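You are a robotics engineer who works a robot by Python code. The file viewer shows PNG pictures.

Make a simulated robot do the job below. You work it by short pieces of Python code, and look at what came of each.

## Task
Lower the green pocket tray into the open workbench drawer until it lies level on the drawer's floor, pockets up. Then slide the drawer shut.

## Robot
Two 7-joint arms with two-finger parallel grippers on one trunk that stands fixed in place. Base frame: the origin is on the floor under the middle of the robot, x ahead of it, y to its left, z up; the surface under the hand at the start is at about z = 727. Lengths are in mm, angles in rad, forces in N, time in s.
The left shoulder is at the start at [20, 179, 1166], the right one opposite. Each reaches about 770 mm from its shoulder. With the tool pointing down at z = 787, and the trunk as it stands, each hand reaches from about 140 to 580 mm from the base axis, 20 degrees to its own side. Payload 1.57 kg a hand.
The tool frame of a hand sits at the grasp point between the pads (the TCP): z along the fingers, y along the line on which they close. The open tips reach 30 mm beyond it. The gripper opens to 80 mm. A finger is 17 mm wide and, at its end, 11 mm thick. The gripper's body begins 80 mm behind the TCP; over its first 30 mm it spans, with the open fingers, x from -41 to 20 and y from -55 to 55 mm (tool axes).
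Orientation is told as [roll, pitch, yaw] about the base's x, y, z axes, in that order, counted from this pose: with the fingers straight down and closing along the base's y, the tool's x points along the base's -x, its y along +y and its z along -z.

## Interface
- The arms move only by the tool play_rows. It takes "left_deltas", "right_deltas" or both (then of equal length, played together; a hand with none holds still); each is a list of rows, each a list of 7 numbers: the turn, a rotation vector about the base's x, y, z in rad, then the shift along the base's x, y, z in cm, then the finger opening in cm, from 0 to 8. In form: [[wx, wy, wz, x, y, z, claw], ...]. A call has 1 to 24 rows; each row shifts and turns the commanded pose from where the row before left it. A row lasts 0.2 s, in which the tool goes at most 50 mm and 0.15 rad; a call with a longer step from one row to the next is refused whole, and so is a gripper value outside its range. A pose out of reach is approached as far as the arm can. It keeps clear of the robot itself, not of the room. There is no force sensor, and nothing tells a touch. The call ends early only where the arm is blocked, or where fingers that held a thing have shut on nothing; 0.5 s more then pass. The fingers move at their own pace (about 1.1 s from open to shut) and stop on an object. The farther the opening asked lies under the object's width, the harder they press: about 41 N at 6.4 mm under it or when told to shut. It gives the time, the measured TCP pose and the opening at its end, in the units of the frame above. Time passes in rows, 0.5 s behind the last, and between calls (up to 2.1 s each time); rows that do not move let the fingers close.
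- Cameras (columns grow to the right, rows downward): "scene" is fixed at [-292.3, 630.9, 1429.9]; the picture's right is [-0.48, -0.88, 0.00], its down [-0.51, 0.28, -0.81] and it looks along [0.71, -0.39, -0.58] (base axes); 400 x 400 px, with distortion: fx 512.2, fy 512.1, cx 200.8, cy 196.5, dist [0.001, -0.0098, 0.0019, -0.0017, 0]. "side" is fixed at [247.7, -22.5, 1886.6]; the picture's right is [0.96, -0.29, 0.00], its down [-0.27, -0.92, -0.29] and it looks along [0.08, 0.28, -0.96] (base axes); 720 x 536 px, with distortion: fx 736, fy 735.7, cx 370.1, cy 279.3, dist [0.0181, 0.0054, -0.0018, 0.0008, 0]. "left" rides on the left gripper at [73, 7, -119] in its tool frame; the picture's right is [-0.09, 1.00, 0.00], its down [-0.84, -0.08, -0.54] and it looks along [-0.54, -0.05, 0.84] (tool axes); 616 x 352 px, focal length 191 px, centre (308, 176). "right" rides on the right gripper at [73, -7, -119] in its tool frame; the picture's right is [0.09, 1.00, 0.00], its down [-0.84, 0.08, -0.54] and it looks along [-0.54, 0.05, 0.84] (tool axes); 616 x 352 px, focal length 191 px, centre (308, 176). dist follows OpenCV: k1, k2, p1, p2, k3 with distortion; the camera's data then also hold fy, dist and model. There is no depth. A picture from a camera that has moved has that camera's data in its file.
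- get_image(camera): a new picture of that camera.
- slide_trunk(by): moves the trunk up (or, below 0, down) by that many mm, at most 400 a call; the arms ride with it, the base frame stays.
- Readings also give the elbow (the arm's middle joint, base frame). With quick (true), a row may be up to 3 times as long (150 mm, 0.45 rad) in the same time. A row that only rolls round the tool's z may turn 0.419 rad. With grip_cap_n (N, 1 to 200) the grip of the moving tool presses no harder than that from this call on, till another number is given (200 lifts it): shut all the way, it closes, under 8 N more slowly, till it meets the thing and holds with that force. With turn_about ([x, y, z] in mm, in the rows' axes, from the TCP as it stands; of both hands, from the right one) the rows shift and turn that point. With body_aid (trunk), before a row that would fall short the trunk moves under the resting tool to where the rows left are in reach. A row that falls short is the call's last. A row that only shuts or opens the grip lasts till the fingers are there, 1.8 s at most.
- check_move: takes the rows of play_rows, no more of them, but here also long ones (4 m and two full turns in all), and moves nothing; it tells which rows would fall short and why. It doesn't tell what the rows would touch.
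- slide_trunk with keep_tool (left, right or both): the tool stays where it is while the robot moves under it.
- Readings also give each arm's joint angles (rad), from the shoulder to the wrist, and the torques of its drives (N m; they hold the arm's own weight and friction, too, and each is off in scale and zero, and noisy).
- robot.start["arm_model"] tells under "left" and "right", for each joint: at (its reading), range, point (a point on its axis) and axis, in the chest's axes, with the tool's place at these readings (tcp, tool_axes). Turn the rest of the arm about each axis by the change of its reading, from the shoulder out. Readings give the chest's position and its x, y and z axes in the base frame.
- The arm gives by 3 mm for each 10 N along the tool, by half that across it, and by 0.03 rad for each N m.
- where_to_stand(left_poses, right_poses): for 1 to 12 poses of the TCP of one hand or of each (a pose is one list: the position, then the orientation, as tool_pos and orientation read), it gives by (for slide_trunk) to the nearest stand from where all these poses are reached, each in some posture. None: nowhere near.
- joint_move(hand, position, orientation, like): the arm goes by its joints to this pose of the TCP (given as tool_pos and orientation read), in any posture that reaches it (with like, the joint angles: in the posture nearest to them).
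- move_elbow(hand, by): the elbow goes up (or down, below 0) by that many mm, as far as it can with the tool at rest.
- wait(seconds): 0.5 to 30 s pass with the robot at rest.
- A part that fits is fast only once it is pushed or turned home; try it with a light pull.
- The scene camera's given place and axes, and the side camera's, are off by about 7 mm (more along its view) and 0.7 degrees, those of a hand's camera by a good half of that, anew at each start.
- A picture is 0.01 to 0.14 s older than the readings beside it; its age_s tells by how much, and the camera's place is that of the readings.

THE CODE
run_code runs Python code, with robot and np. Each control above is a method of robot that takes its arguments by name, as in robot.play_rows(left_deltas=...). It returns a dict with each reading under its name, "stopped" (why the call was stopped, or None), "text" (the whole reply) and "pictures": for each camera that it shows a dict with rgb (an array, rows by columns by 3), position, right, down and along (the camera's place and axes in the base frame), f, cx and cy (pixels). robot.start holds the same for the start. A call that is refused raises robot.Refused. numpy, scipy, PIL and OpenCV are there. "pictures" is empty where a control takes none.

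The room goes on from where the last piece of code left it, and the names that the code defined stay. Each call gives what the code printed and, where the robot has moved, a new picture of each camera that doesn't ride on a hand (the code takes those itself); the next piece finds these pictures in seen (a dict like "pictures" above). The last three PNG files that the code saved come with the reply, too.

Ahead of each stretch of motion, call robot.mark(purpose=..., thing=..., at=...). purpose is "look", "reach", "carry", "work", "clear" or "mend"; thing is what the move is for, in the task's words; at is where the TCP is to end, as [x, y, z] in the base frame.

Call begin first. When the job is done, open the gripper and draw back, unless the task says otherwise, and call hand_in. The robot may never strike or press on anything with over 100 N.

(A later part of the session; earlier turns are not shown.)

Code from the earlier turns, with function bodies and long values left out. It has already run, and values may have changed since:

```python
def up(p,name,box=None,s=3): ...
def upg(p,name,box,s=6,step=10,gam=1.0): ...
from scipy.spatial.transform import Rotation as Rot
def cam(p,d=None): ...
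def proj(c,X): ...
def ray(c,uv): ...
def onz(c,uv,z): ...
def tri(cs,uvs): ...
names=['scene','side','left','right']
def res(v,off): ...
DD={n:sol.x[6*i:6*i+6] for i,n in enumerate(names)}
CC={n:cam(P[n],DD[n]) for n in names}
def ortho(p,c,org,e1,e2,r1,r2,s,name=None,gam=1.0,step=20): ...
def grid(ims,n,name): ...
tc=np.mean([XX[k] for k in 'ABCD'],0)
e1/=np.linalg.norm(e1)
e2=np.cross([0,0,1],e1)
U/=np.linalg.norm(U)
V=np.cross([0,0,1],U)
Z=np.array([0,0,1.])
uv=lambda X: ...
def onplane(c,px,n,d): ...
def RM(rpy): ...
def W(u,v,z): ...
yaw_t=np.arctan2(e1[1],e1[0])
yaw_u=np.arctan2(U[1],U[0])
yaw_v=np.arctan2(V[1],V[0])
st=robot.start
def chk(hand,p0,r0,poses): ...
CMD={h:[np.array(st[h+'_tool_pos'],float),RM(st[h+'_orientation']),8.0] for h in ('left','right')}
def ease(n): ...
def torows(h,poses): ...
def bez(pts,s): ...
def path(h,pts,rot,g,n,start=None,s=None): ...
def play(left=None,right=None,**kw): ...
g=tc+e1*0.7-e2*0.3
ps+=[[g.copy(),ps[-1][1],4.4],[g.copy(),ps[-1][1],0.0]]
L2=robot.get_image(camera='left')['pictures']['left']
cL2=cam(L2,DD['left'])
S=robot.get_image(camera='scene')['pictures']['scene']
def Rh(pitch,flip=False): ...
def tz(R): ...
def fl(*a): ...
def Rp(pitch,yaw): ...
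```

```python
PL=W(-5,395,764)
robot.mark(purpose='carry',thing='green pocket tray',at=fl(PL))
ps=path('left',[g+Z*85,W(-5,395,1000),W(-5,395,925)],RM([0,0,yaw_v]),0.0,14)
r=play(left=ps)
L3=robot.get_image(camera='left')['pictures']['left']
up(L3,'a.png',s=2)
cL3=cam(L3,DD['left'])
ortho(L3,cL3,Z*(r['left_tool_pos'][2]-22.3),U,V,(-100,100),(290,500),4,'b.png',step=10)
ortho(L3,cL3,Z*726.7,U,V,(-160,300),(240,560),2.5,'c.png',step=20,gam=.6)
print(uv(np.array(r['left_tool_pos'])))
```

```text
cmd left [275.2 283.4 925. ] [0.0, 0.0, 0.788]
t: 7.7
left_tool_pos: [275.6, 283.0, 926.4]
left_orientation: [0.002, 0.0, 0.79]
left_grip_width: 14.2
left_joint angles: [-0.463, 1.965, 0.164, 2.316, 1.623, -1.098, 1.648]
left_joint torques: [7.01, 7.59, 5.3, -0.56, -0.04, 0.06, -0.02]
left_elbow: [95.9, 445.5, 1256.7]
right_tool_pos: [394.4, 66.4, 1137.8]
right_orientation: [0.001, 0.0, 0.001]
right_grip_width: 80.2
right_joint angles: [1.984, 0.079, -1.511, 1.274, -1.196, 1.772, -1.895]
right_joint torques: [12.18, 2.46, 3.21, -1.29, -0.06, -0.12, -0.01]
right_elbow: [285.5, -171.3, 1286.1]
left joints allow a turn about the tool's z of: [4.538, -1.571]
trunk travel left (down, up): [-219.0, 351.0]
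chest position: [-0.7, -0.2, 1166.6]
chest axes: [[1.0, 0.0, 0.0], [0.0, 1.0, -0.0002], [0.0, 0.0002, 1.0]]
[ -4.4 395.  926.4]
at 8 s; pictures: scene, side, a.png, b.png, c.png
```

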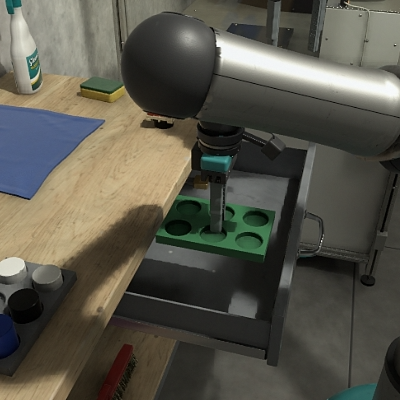

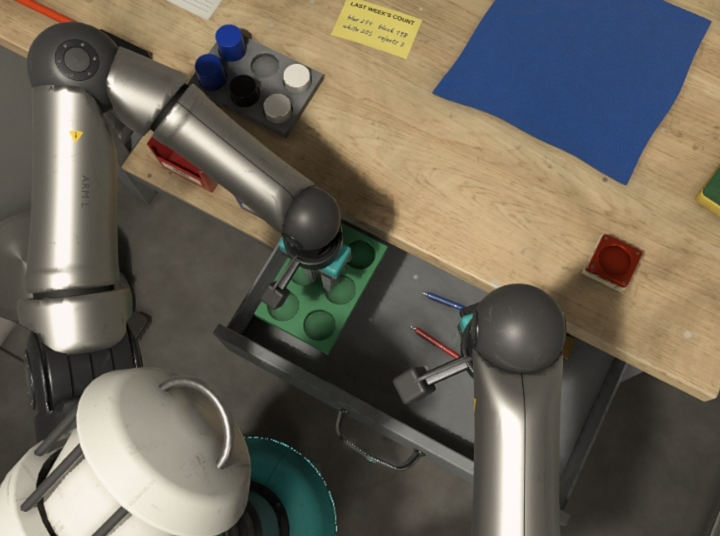

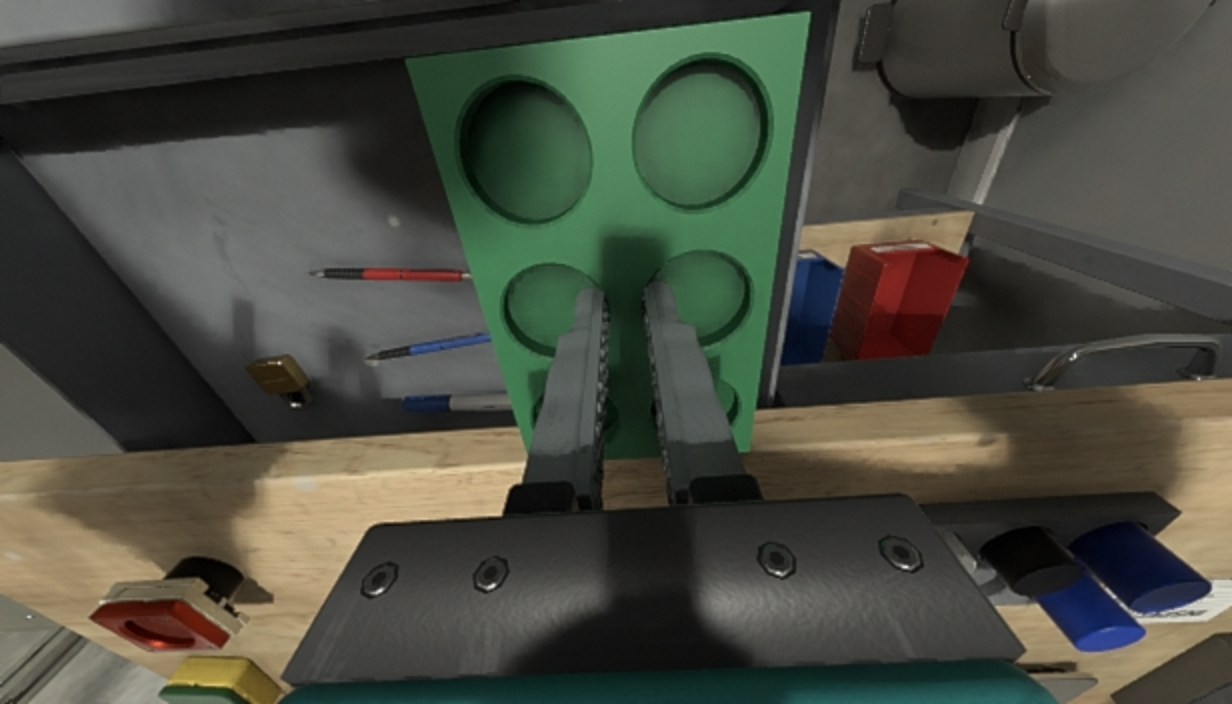

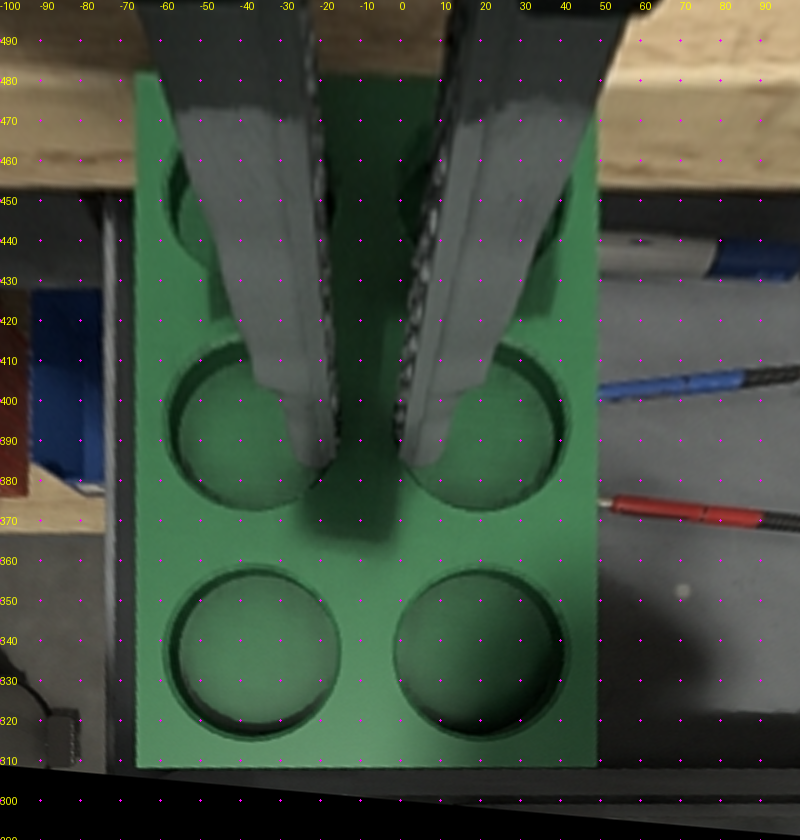

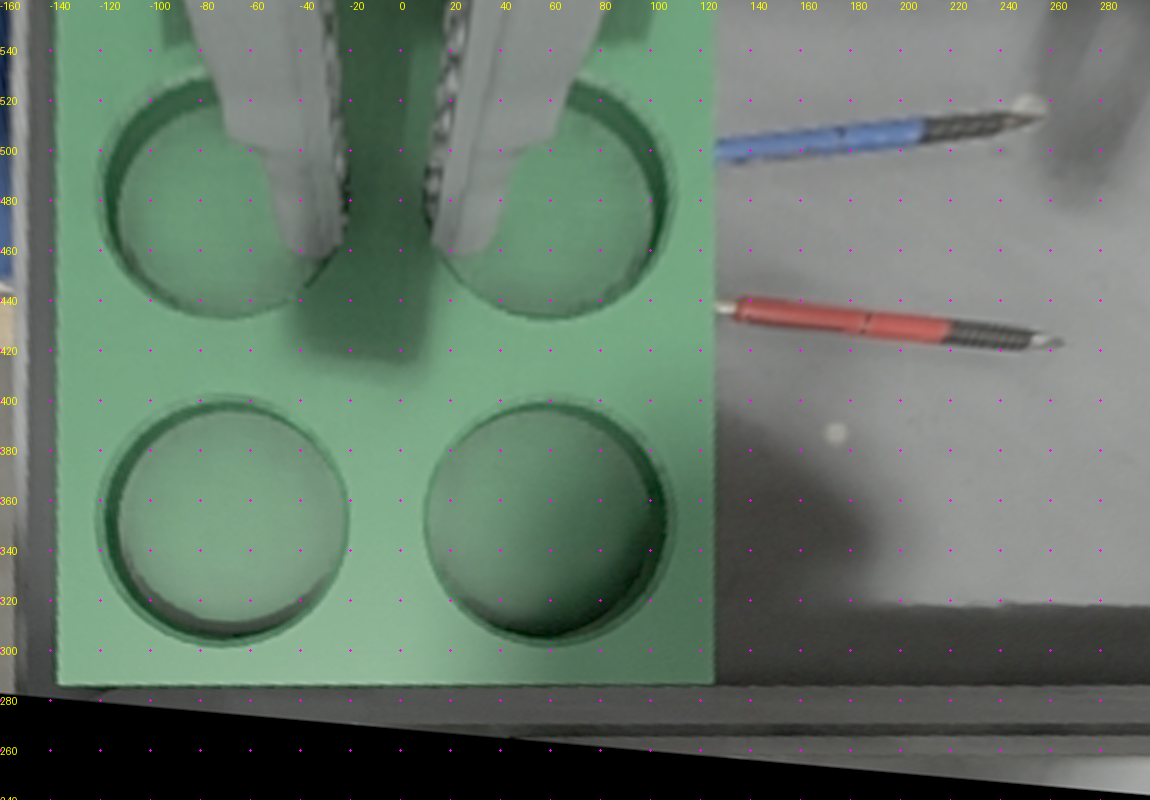

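```python
PL=W(-8,395,762.5)
ps=path('left',[PL],None,0.0,12)
c=robot.check_move(left_deltas=torows('left',ps))['text']; print(c)
if c.startswith('every row'):
    robot.mark(purpose='carry',thing='green pocket tray',at=fl(PL))
    r=play(left=ps)
    L4=robot.get_image(camera='left')['pictures']['left']
    up(L4,'a.png',s=2)
    cL4=cam(L4,DD['left'])
    ortho(L4,cL4,Z*726.7,U,V,(-160,300),(240,600),2.5,'c.png',step=20,gam=.6)
    S=robot.get_image(camera='scene')['pictures']['scene']; upg(S,'b.png',(110,200,300,350),6,gam=.7)
    print(uv(np.array(r['left_tool_pos'])))
```

```text
every row is in reach
cmd left [273.1 285.5 762.5] [0.0, 0.0, 0.788]
t: 10.4
left_tool_pos: [274.0, 286.1, 766.9]
left_orientation: [0.001, 0.0, 0.788]
left_grip_width: 14.2
left_joint angles: [-1.15, 2.419, 0.077, 2.075, 1.127, -0.386, 2.182]
left_joint torques: [8.45, 2.24, 1.34, 0.36, 0.09, -0.14, -0.01]
left_elbow: [234.8, 370.5, 1229.9]
right_tool_pos: [394.5, 66.0, 1137.6]
right_orientation: [0.001, 0.0, 0.001]
right_grip_width: 80.2
right_joint angles: [1.984, 0.079, -1.513, 1.276, -1.197, 1.77, -1.895]
right_joint torques: [12.12, 2.77, 3.11, -0.84, -0.07, -0.14, -0.02]
right_elbow: [285.5, -171.3, 1286.1]
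left joints allow a turn about the tool's z of: [5.411, -0.873]
trunk travel left (down, up): [-219.0, 351.0]
chest position: [-0.7, -0.7, 1167.0]
chest axes: [[1.0, 0.0, 0.0], [0.0, 1.0, 0.0003], [0.0, -0.0003, 1.0]]
[ -7.7 396.1 766.9]
at 10 s; pictures: scene, side, a.png, c.png, b.png
```

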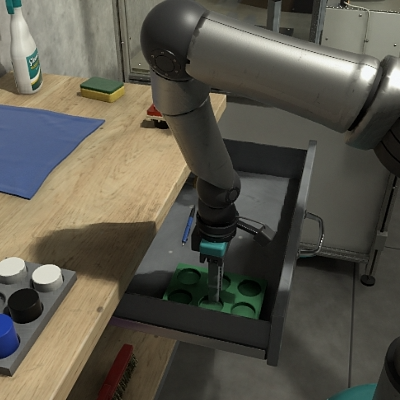

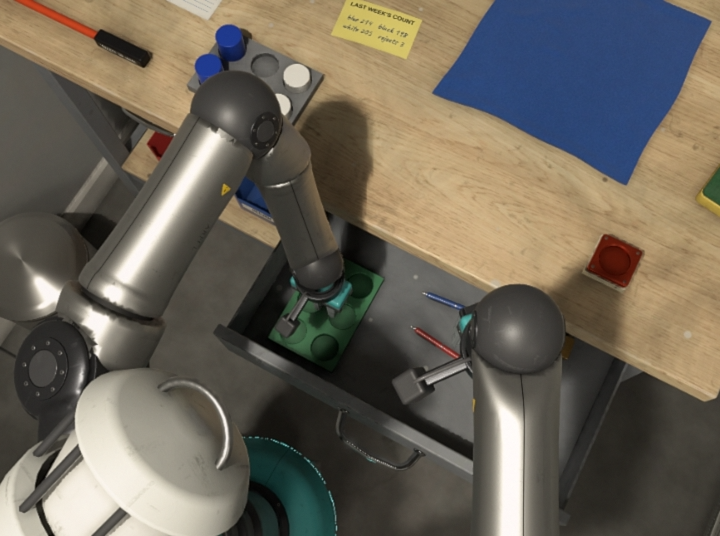

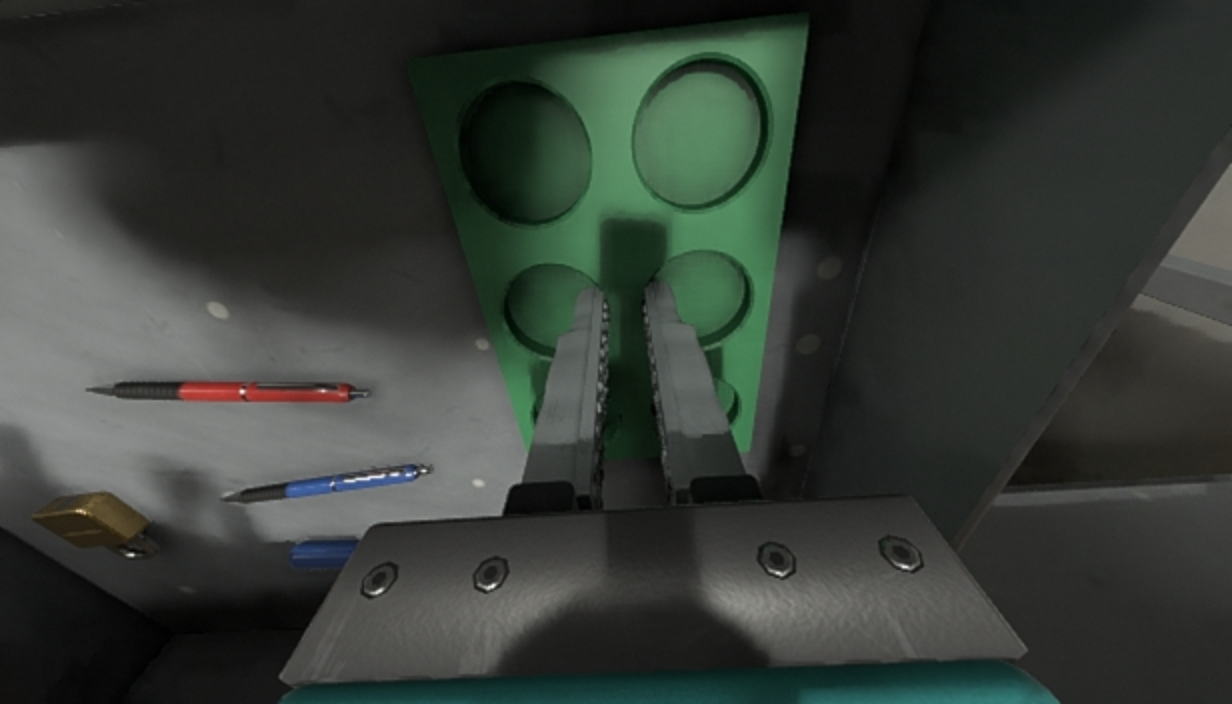

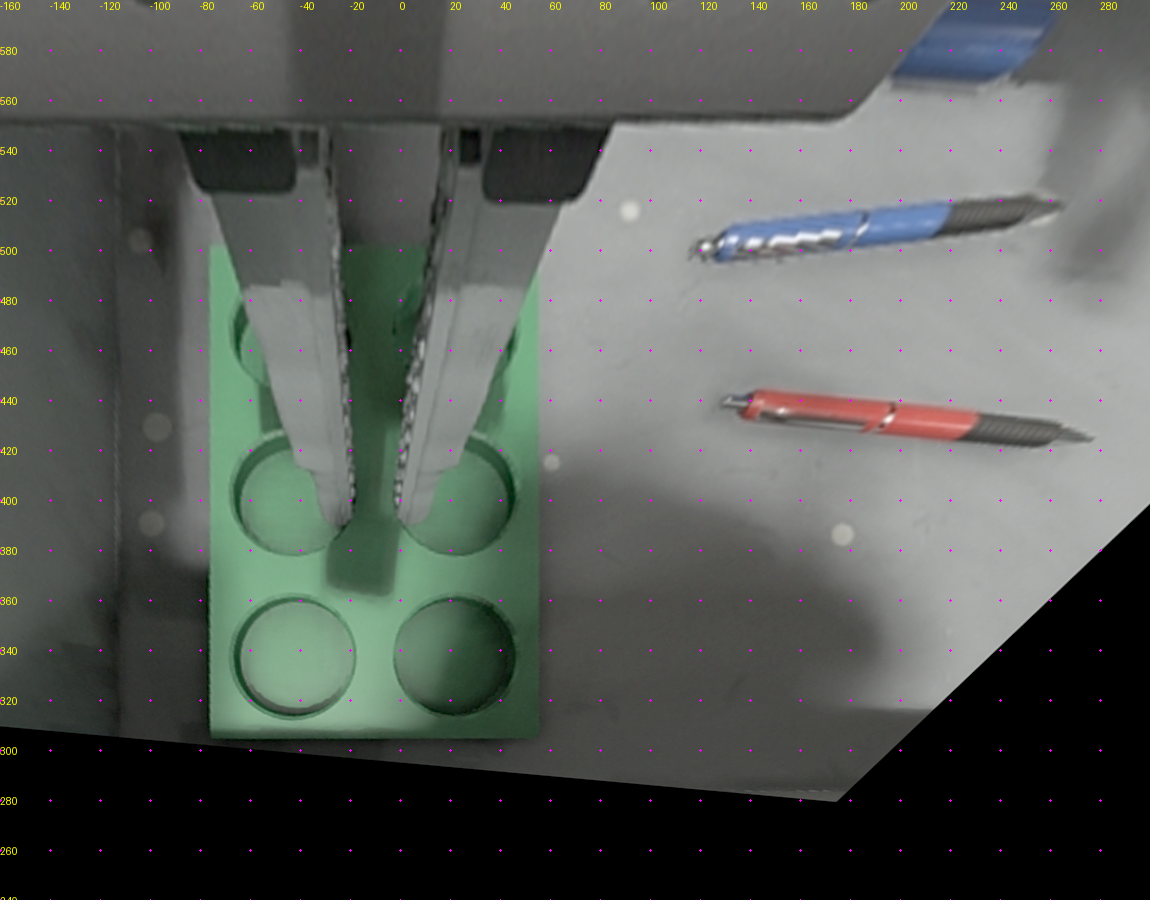

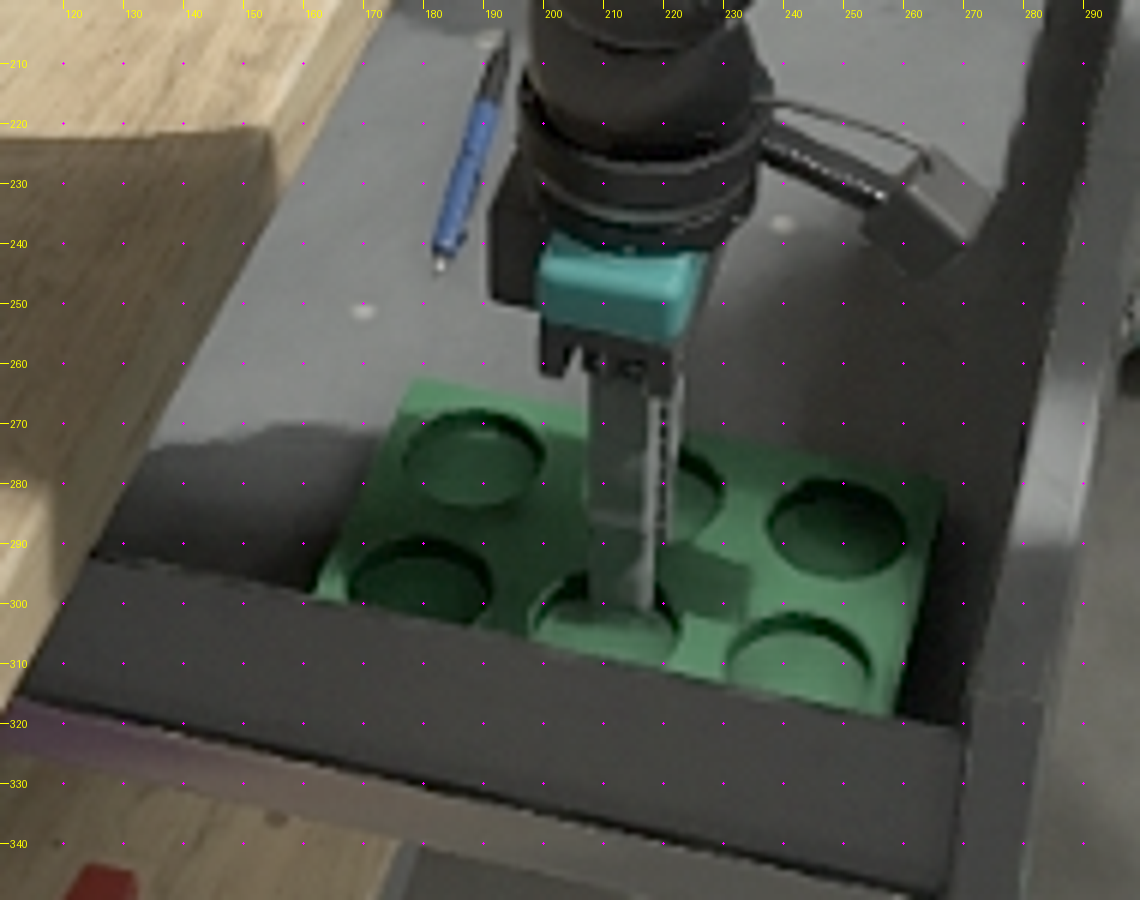

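```python
for px,z in (((1037,385),778),((1200,375),778),((1140,340),778),((900,357),722),((1000,349),722)):
    print(px,uv(onz(cL3,np.array(px)/2-.5,z)))
out=W(-50,440,1040)
robot.mark(purpose='clear',thing='green pocket tray',at=fl(out))
R_=CMD['left'][1]
ps=[[PL+Z*2.5,R_,0.0],[PL+Z*2.5,R_,4.0]]
ps+=path('left',[PL+Z*150,PL+Z*190,out],None,4.0,11,start=ps[-1])
c=robot.check_move(left_deltas=torows('left',ps))['text']; print(c)
if c.startswith('every row'):
    r=play(left=ps)
    L5=robot.get_image(camera='left')['pictures']['left']
    up(L5,'a.png',s=2)
    cL5=cam(L5,DD['left'])
    Q={n:robot.get_image(camera=n)['pictures'][n] for n in names}
    grid([ortho(Q[n],cam(Q[n],DD[n]),Z*741.5,U,V,(-130,130),(270,520),2.2,gam=.6,step=20) for n in names],2,'b.png')
```

```text
(1037, 385) [-360.5  562.6  778. ]
(1200, 375) [-496.   564.1  778. ]
(1140, 340) [-420.9  521.9  778. ]
(900, 357) [-277.8  562.6  722. ]
(1000, 349) [-374.6  561.8  722. ]
every row is in reach
cmd left [ 275.   347.1 1040. ] [0.0, 0.0, 0.788]
t: 13.8
left_tool_pos: [274.1, 348.0, 1040.0]
left_orientation: [-0.001, 0.0, 0.79]
left_grip_width: 40.5
left_joint angles: [0.098, 2.272, -0.239, 2.149, 2.145, -1.134, 1.114]
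left_joint torques: [5.63, 8.59, 4.12, -2.45, 0.01, -0.1, -0.06]
left_elbow: [30.2, 403.1, 1350.2]
right_tool_pos: [394.5, 66.2, 1137.7]
right_orientation: [0.001, 0.0, 0.001]
right_grip_width: 80.2
right_joint angles: [1.984, 0.079, -1.511, 1.274, -1.196, 1.77, -1.895]
right_joint torques: [12.58, 2.35, 3.15, -0.89, -0.05, -0.11, 0.0]
right_elbow: [285.5, -171.3, 1286.1]
left joints allow a turn about the tool's z of: [4.363, -2.094]
trunk travel left (down, up): [-219.0, 351.0]
chest position: [-0.7, -0.4, 1166.8]
chest axes: [[1.0, 0.0, -0.0001], [0.0, 1.0, 0.0], [0.0001, 0.0, 1.0]]
at 14 s; pictures: scene, side, a.png, b.png
```

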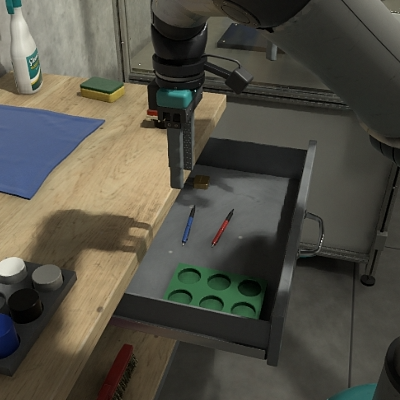

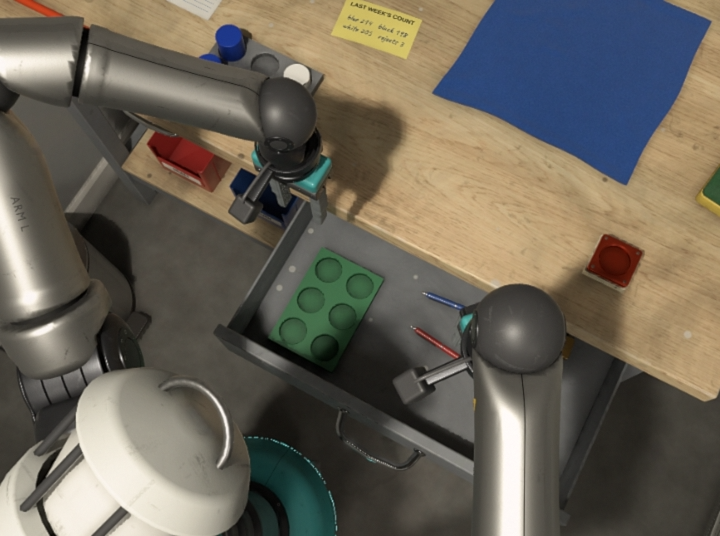

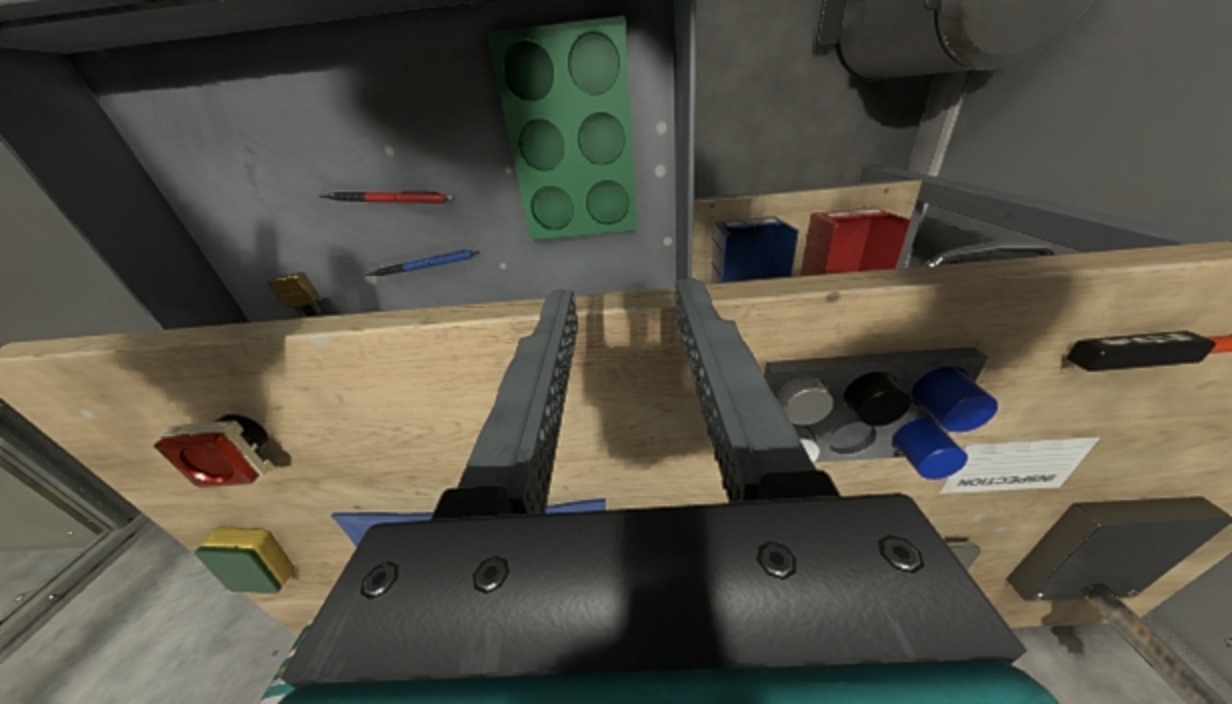

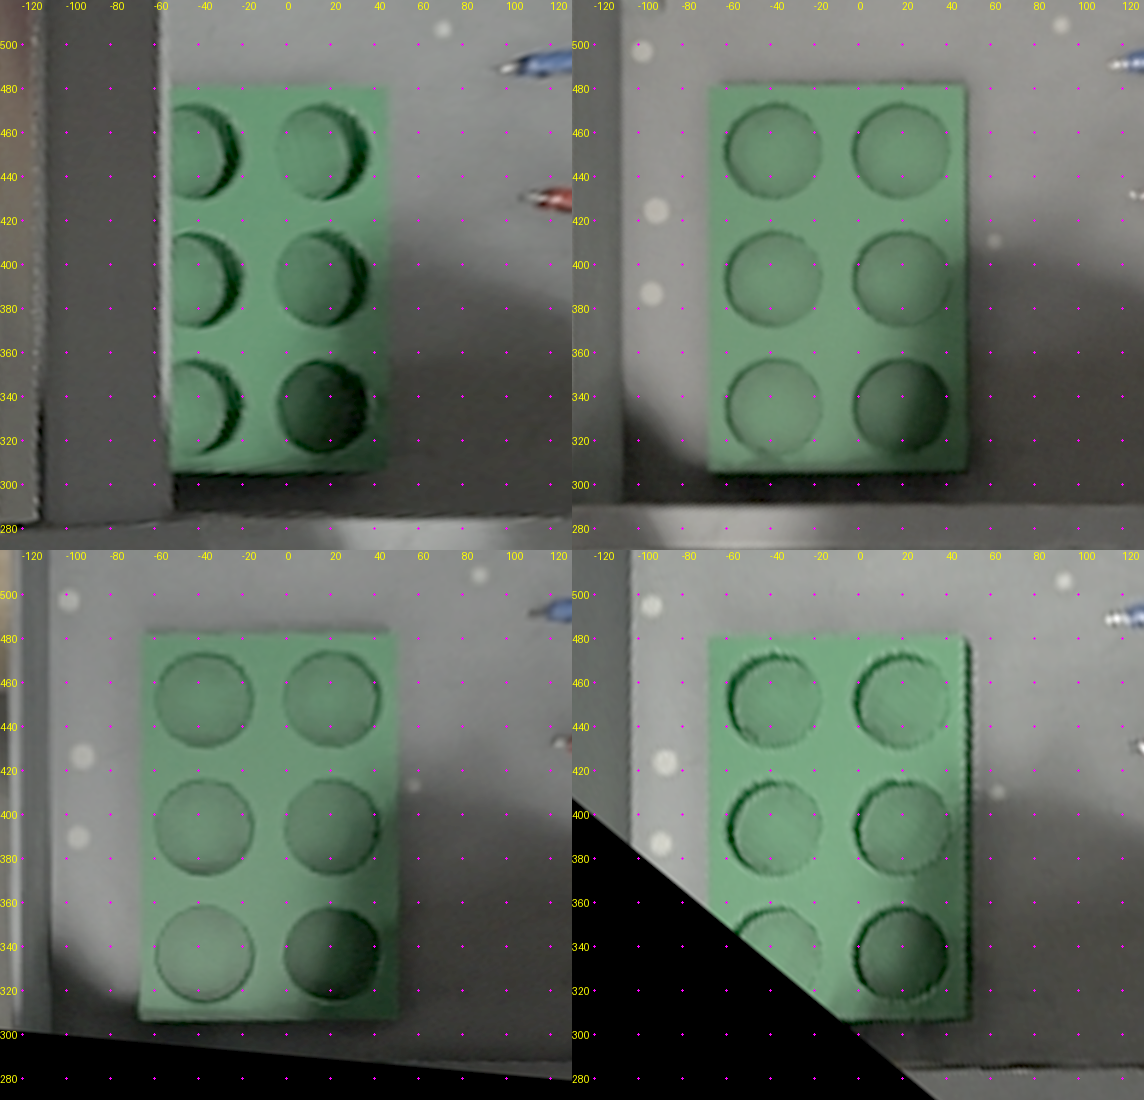

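```python
print('L5 handle',uv(onz(cL5,np.array((990,247))/2-.5,778)),'L4 front bottom',uv(onz(cL4,np.array((1100,487))/2-.5,722)))
print('bench lower edge',uv(onplane(cL3,np.array((900,398))/2-.5,V,506)),uv(onplane(cL3,np.array((300,441))/2-.5,V,506)))
ims=[ortho(p,c,Z*778,U,V,(-540,-300),(480,600),2.8,gam=.6,step=20) for p,c in ((L3,cL3),(L5,cL5),(Q['side'],CC['side']),(Q['right'],cam(Q['right'],DD['right'])))]
grid(ims,2,'a.png')
def hpose(v,pit,d=15,u=161,z=778):
    R=Rp(pit,yaw_u); return W(u,v,z)-tz(R)*d,R
for p0,p1 in ((25,50),(30,50),(30,55),(35,55),(35,50),(40,50)):
    pre,Ra=hpose(221,p0,60)
    ps=path('right',[W(190,260,1000),pre-tz(Ra)*50,pre],Ra,2.8,12)
    ps+=[[*hpose(221,p0),2.8]]+[[*hpose(221+310*s,p0+(p1-p0)*s),2.8] for s in np.linspace(0,1,7)[1:]]+[[*hpose(525,p1,120),2.8]]
    print(p0,p1,robot.check_move(right_deltas=torows('right',ps))['text'])
```

```text
L5 handle [-417.4  520.4  778. ] L4 front bottom [-309.6  561.   722. ]
bench lower edge [-185.9  506.   844.6] [233.5 506.  846.3]
25 50 every row is in reach
30 50 every row is in reach
30 55 right hand would fall short: row 18, 19, 20 (row 18: joint 5 at its end (1 is at the shoulder); short by 9.0 mm and 0.017 rad; another posture of the arm reaches the last pose; with body_aid the robot looks for a place from which the rows are in reach)
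35 55 right hand would fall short: row 9, 12, 13, 14, 15, 16, 17, 18, 19, 20 (row 9: joint 4 at its end (1 is at the shoulder); short by 11.0 mm and 0.035 rad; another posture of the arm reaches the last pose; with body_aid the robot looks for a place from which the rows are in reach)
35 50 right hand would fall short: row 9, 12, 13, 14 (row 9: joint 4 at its end (1 is at the shoulder); short by 11.0 mm and 0.035 rad; another posture of the arm reaches the last pose; with body_aid the robot looks for a place from which the rows are in reach)
40 50 right hand would fall short: row 8, 9, 10, 11, 12, 13, 14, 15, 16, 17 (row 8: joint 4 at its end (1 is at the shoulder); short by 8.0 mm and 0.017 rad; another posture of the arm reaches the last pose; with body_aid the robot looks for a place from which the rows are in reach)
at 14 s; pictures: scene, side, a.png
```

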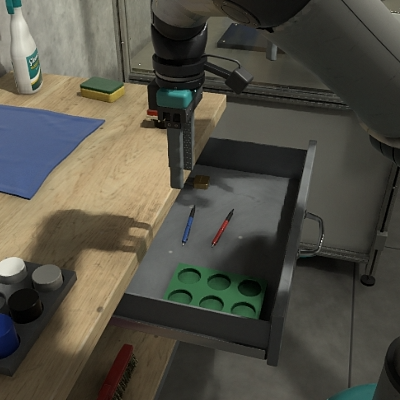

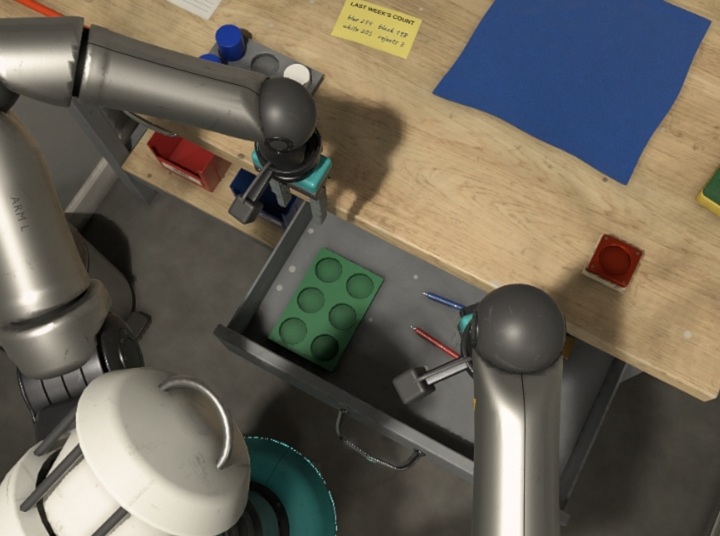

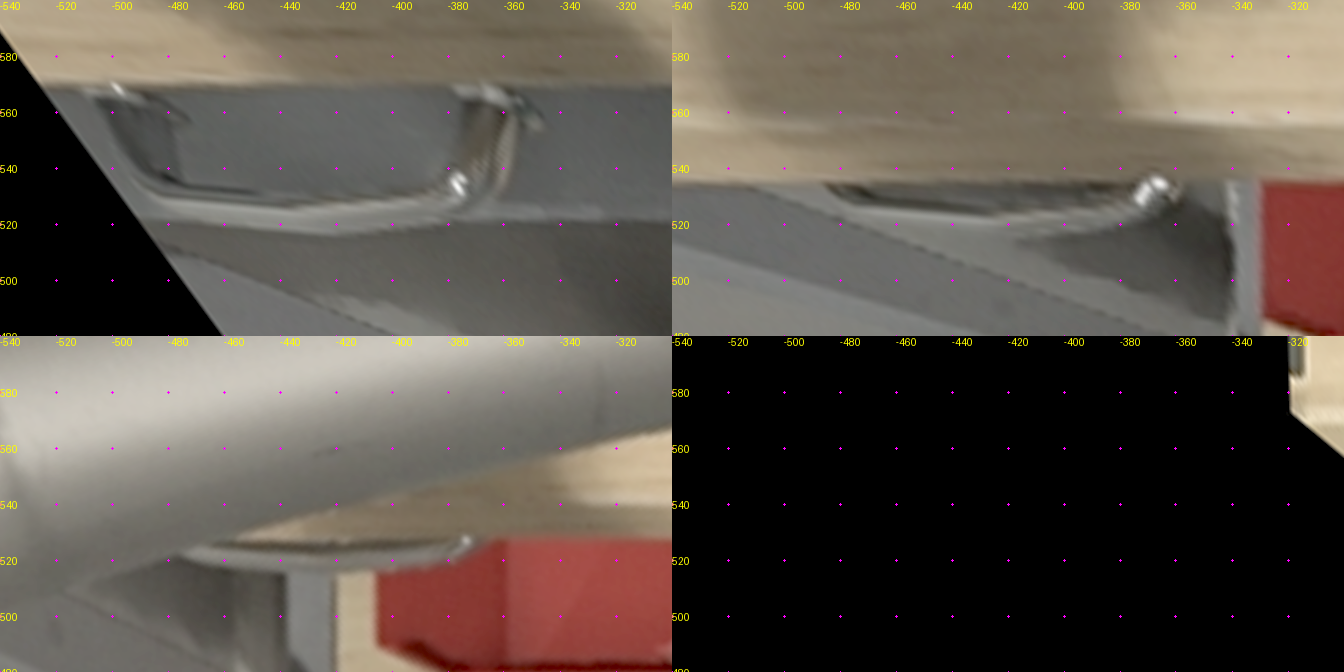

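```python
pre,Ra=hpose(221,27,55)
robot.mark(purpose='reach',thing='drawer handle',at=fl(hpose(221,27)[0]))
ps=path('right',[W(190,260,1000),pre-tz(Ra)*50,pre],Ra,2.8,13)
for i,q in enumerate(ps): q[2]=max(2.8,8-0.8*(i+1))
c=robot.check_move(right_deltas=torows('right',ps))['text']; print(c)
if c.startswith('every row'):
    r=play(right=ps)
    R1=robot.get_image(camera='right')['pictures']['right']; up(R1,'a.png',s=2)
    cR1=cam(R1,DD['right'])
    Q={n:robot.get_image(camera=n)['pictures'][n] for n in names}
    grid([ortho(Q[n],cam(Q[n],DD[n]),Z*778,U,V,(60,260),(180,300),3.5,gam=.6,step=10) for n in names],2,'b.png')
    upg(Q['scene'],'c.png',(270,150,400,280),7,gam=.6)
    print(uv(np.array(r['right_tool_pos'])),uv(pre))
```

```text
every row is in reach
cmd right [252.4  25.3 827. ] [0.471, 0.0, -0.783]
t: 16.9
left_tool_pos: [274.3, 347.9, 1039.8]
left_orientation: [0.001, 0.0, 0.79]
left_grip_width: 40.5
left_joint angles: [0.094, 2.272, -0.237, 2.149, 2.143, -1.133, 1.115]
left_joint torques: [5.05, 7.76, 4.43, -2.75, 0.07, -0.03, -0.06]
left_elbow: [30.2, 403.1, 1350.2]
right_tool_pos: [254.1, 24.9, 827.8]
right_orientation: [0.467, -0.005, -0.784]
right_grip_width: 27.8
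right_joint angles: [1.306, 0.463, -2.019, 2.372, -2.621, 1.248, -0.211]
right_joint torques: [9.07, 0.94, 2.47, 2.59, -0.43, -0.33, -0.02]
right_elbow: [281.1, -286.3, 1083.6]
right joints allow a turn about the tool's z of: [4.189, -3.665]
trunk travel left (down, up): [-219.0, 351.0]
chest position: [-0.7, -0.4, 1167.0]
chest axes: [[1.0, 0.0, 0.0], [0.0, 1.0, 0.0], [0.0, 0.0, 1.0]]
[162.5 196.9 827.8] [161. 196. 827.]
at 17 s; pictures: scene, side, a.png, b.png, c.png
```

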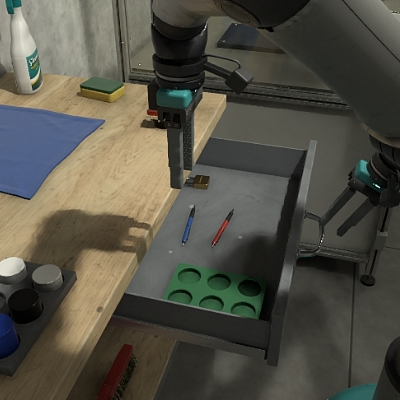

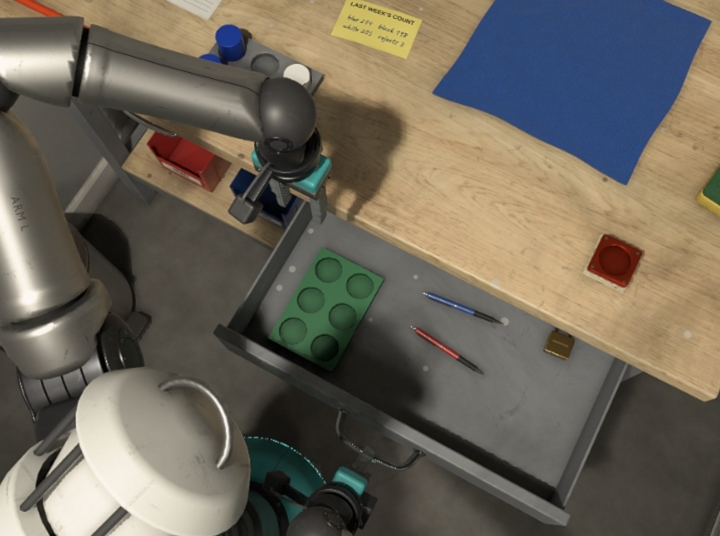

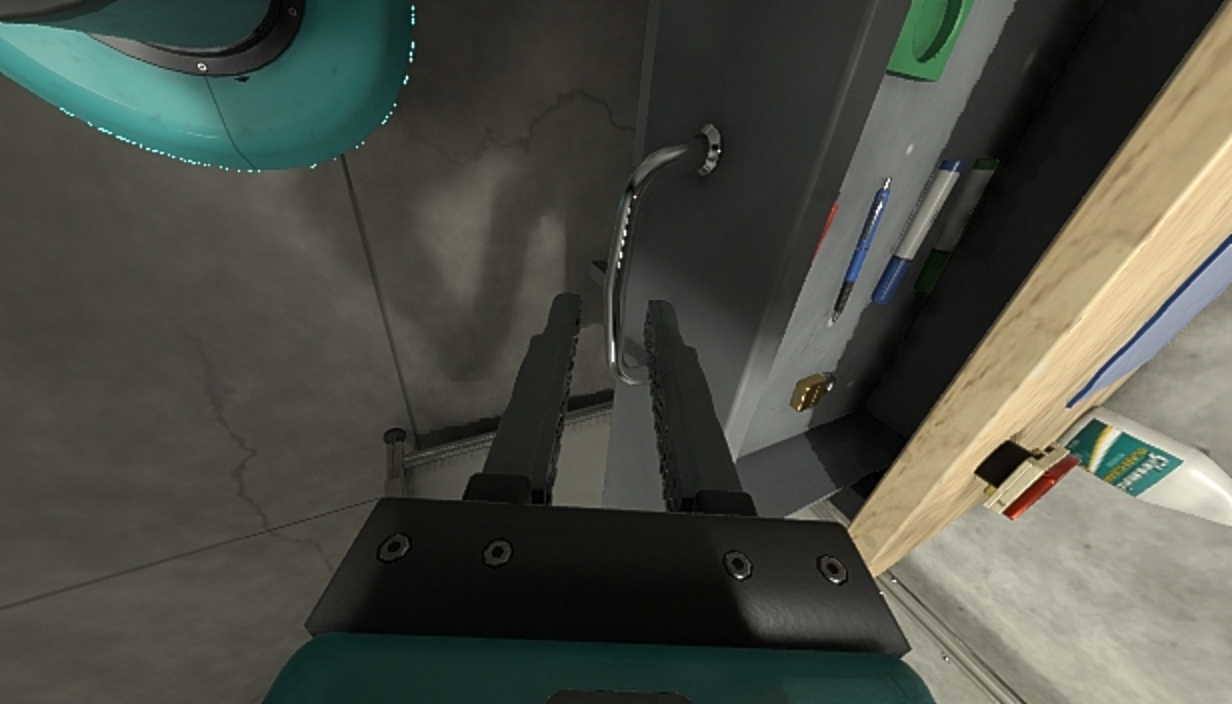

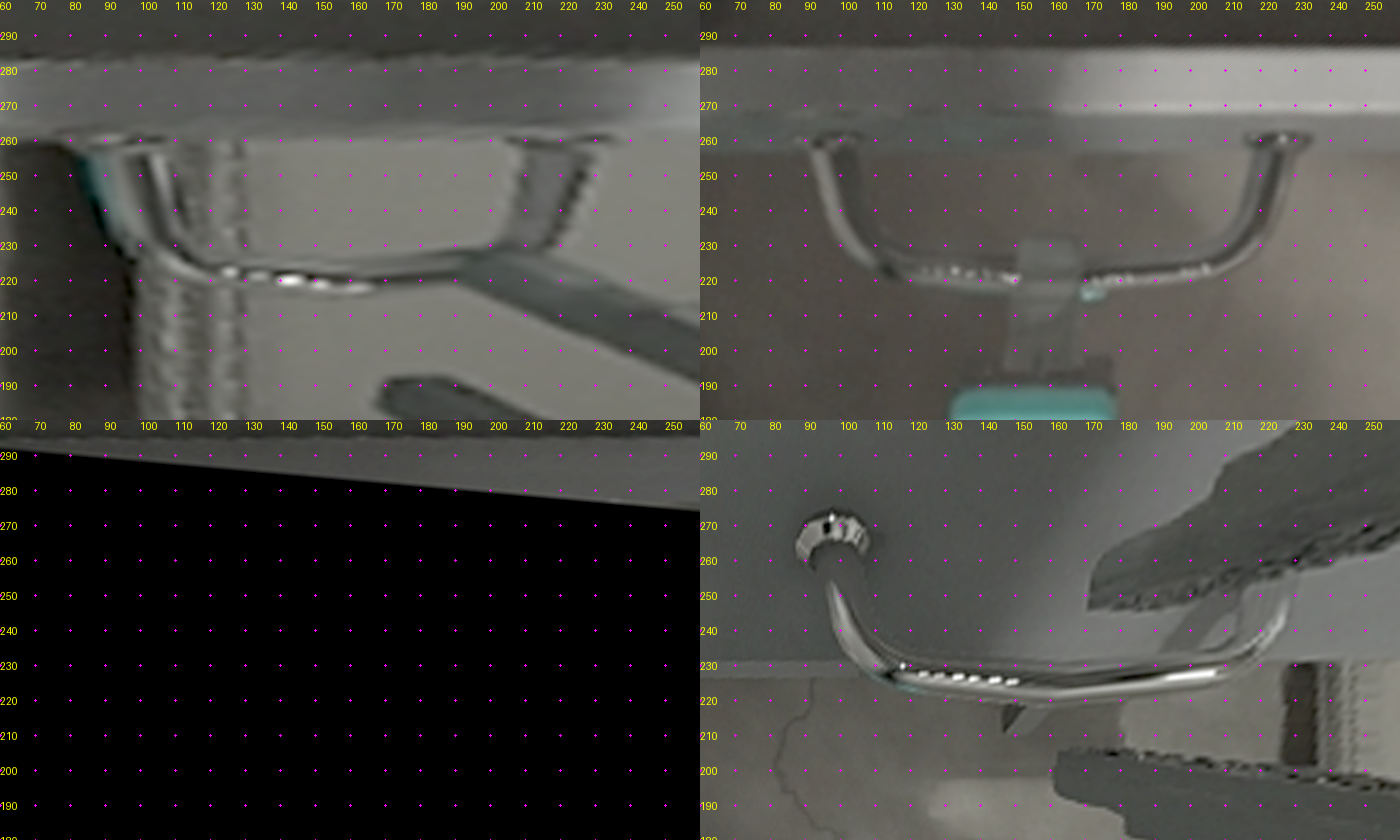

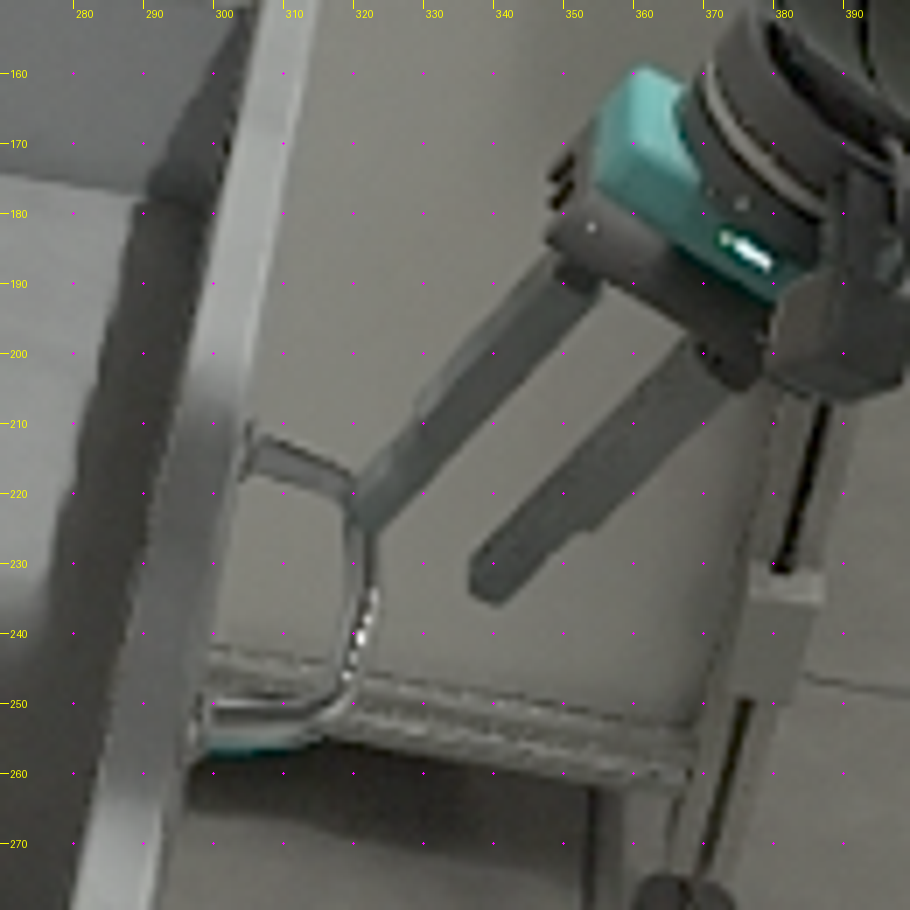

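```python
gp,Ra=hpose(221.7,27,15,z=778.7)
robot.mark(purpose='reach',thing='drawer handle',at=fl(gp))
ps=path('right',[gp],Ra,2.8,4)
ps+=[[gp.copy(),Ra,0.0]]
r=play(right=ps,grip_cap_n=15)
def hpt(r):
    R=RM(r['right_orientation']); return uv(np.array(r['right_tool_pos'])+tz(R)*15)
print(hpt(r))
R2=robot.get_image(camera='right')['pictures']['right']; up(R2,'a.png',s=2)
s=ease(24)
push=[[*hpose(221.7+303*x,27+22*min(1,x/0.9),15,z=778.7),0.0] for x in s]
print(robot.check_move(right_deltas=torows('right',push))['text'])
```

```text
cmd right [265.7  38.7 792.1] [0.471, 0.0, -0.783]
t: 19.5
left_tool_pos: [274.4, 347.8, 1039.8]
left_orientation: [0.001, 0.0, 0.79]
left_grip_width: 40.5
left_joint angles: [0.094, 2.272, -0.237, 2.149, 2.143, -1.133, 1.115]
left_joint torques: [5.29, 8.22, 4.22, -2.68, 0.04, -0.04, -0.04]
left_elbow: [30.2, 403.1, 1350.2]
right_tool_pos: [268.0, 39.1, 792.2]
right_orientation: [0.468, -0.002, -0.785]
right_grip_width: 12.1
right_joint angles: [1.236, 0.414, -2.039, 2.224, -2.67, 1.173, -0.237]
right_joint torques: [8.76, 0.64, 2.68, 3.01, -0.39, -0.19, -0.04]
right_elbow: [276.2, -272.0, 1061.6]
right joints allow a turn about the tool's z of: [4.014, -3.491]
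trunk travel left (down, up): [-219.0, 351.0]
chest position: [-0.7, -0.4, 1167.0]
chest axes: [[1.0, 0.0, 0.0], [0.0, 1.0, 0.0], [0.0, 0.0, 1.0]]
[162.4 223.6 778.8]
every row is in reach
at 20 s; pictures: scene, side, a.png
```

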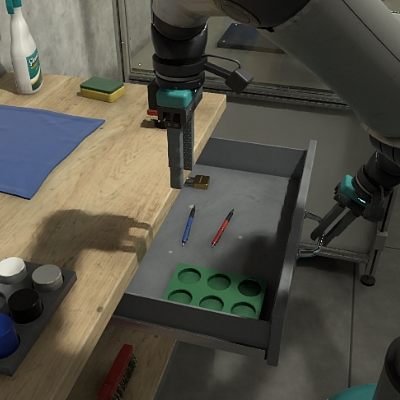

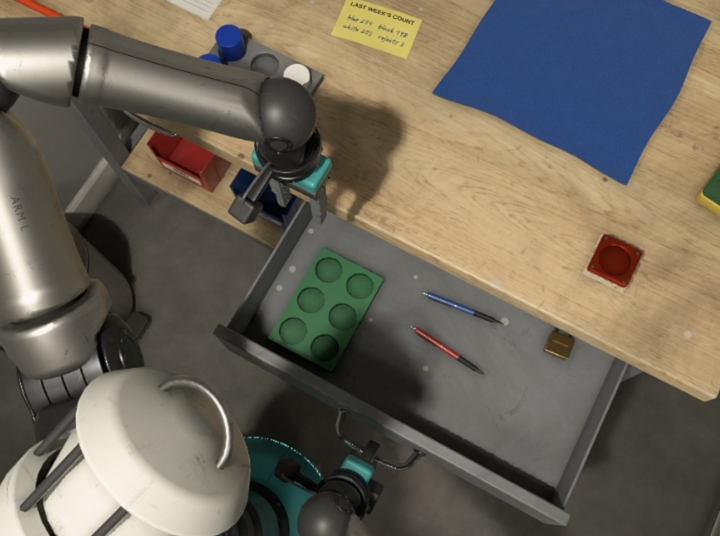

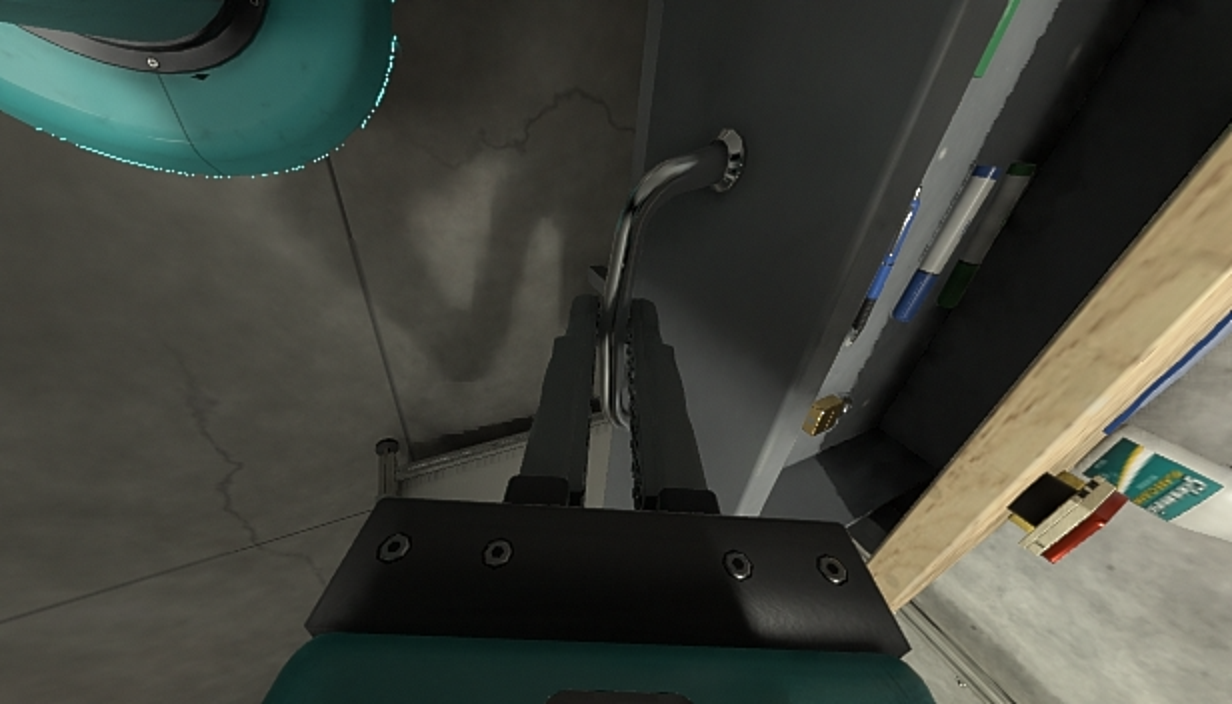

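```python
robot.mark(purpose='work',thing='drawer',at=fl(push[-1][0]))
r=play(right=push)
print(r['stopped'],hpt(r))
Q={n:robot.get_image(camera=n)['pictures'][n] for n in names}
up(Q['right'],'a.png',s=2); up(Q['left'],'b.png',s=2)
grid([ortho(Q[n],cam(Q[n],DD[n]),Z*778,U,V,(-520,280),(470,600),1.8,gam=.6,step=20) for n in names],1,'c.png')
```

```text
cmd right [476.3 250.2 788.5] [0.855, 0.0, -0.783]
t: 24.6
left_tool_pos: [274.4, 347.6, 1040.0]
left_orientation: [0.001, 0.0, 0.79]
left_grip_width: 40.5
left_joint angles: [0.094, 2.274, -0.236, 2.149, 2.145, -1.134, 1.115]
left_joint torques: [5.33, 7.64, 4.13, -2.71, 0.06, -0.06, -0.05]
left_elbow: [30.2, 403.1, 1350.2]
right_tool_pos: [476.7, 248.9, 789.6]
right_orientation: [0.852, 0.002, -0.787]
right_grip_width: 11.6
right_joint angles: [1.136, -0.222, -1.888, 0.939, -2.62, 0.513, -0.485]
right_joint torques: [14.35, -5.72, 4.0, 1.53, -0.85, -1.31, -0.23]
right_elbow: [269.7, -89.5, 1040.2]
right joints allow a turn about the tool's z of: [1.745, -3.316]
trunk travel left (down, up): [-219.0, 351.0]
chest position: [-0.7, -0.7, 1166.4]
chest axes: [[1.0, 0.0, 0.0], [0.0, 1.0, 0.0003], [0.0, -0.0003, 1.0]]
None [162.2 524.  779.7]
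at 25 s; pictures: scene, side, a.png, b.png, c.png
```

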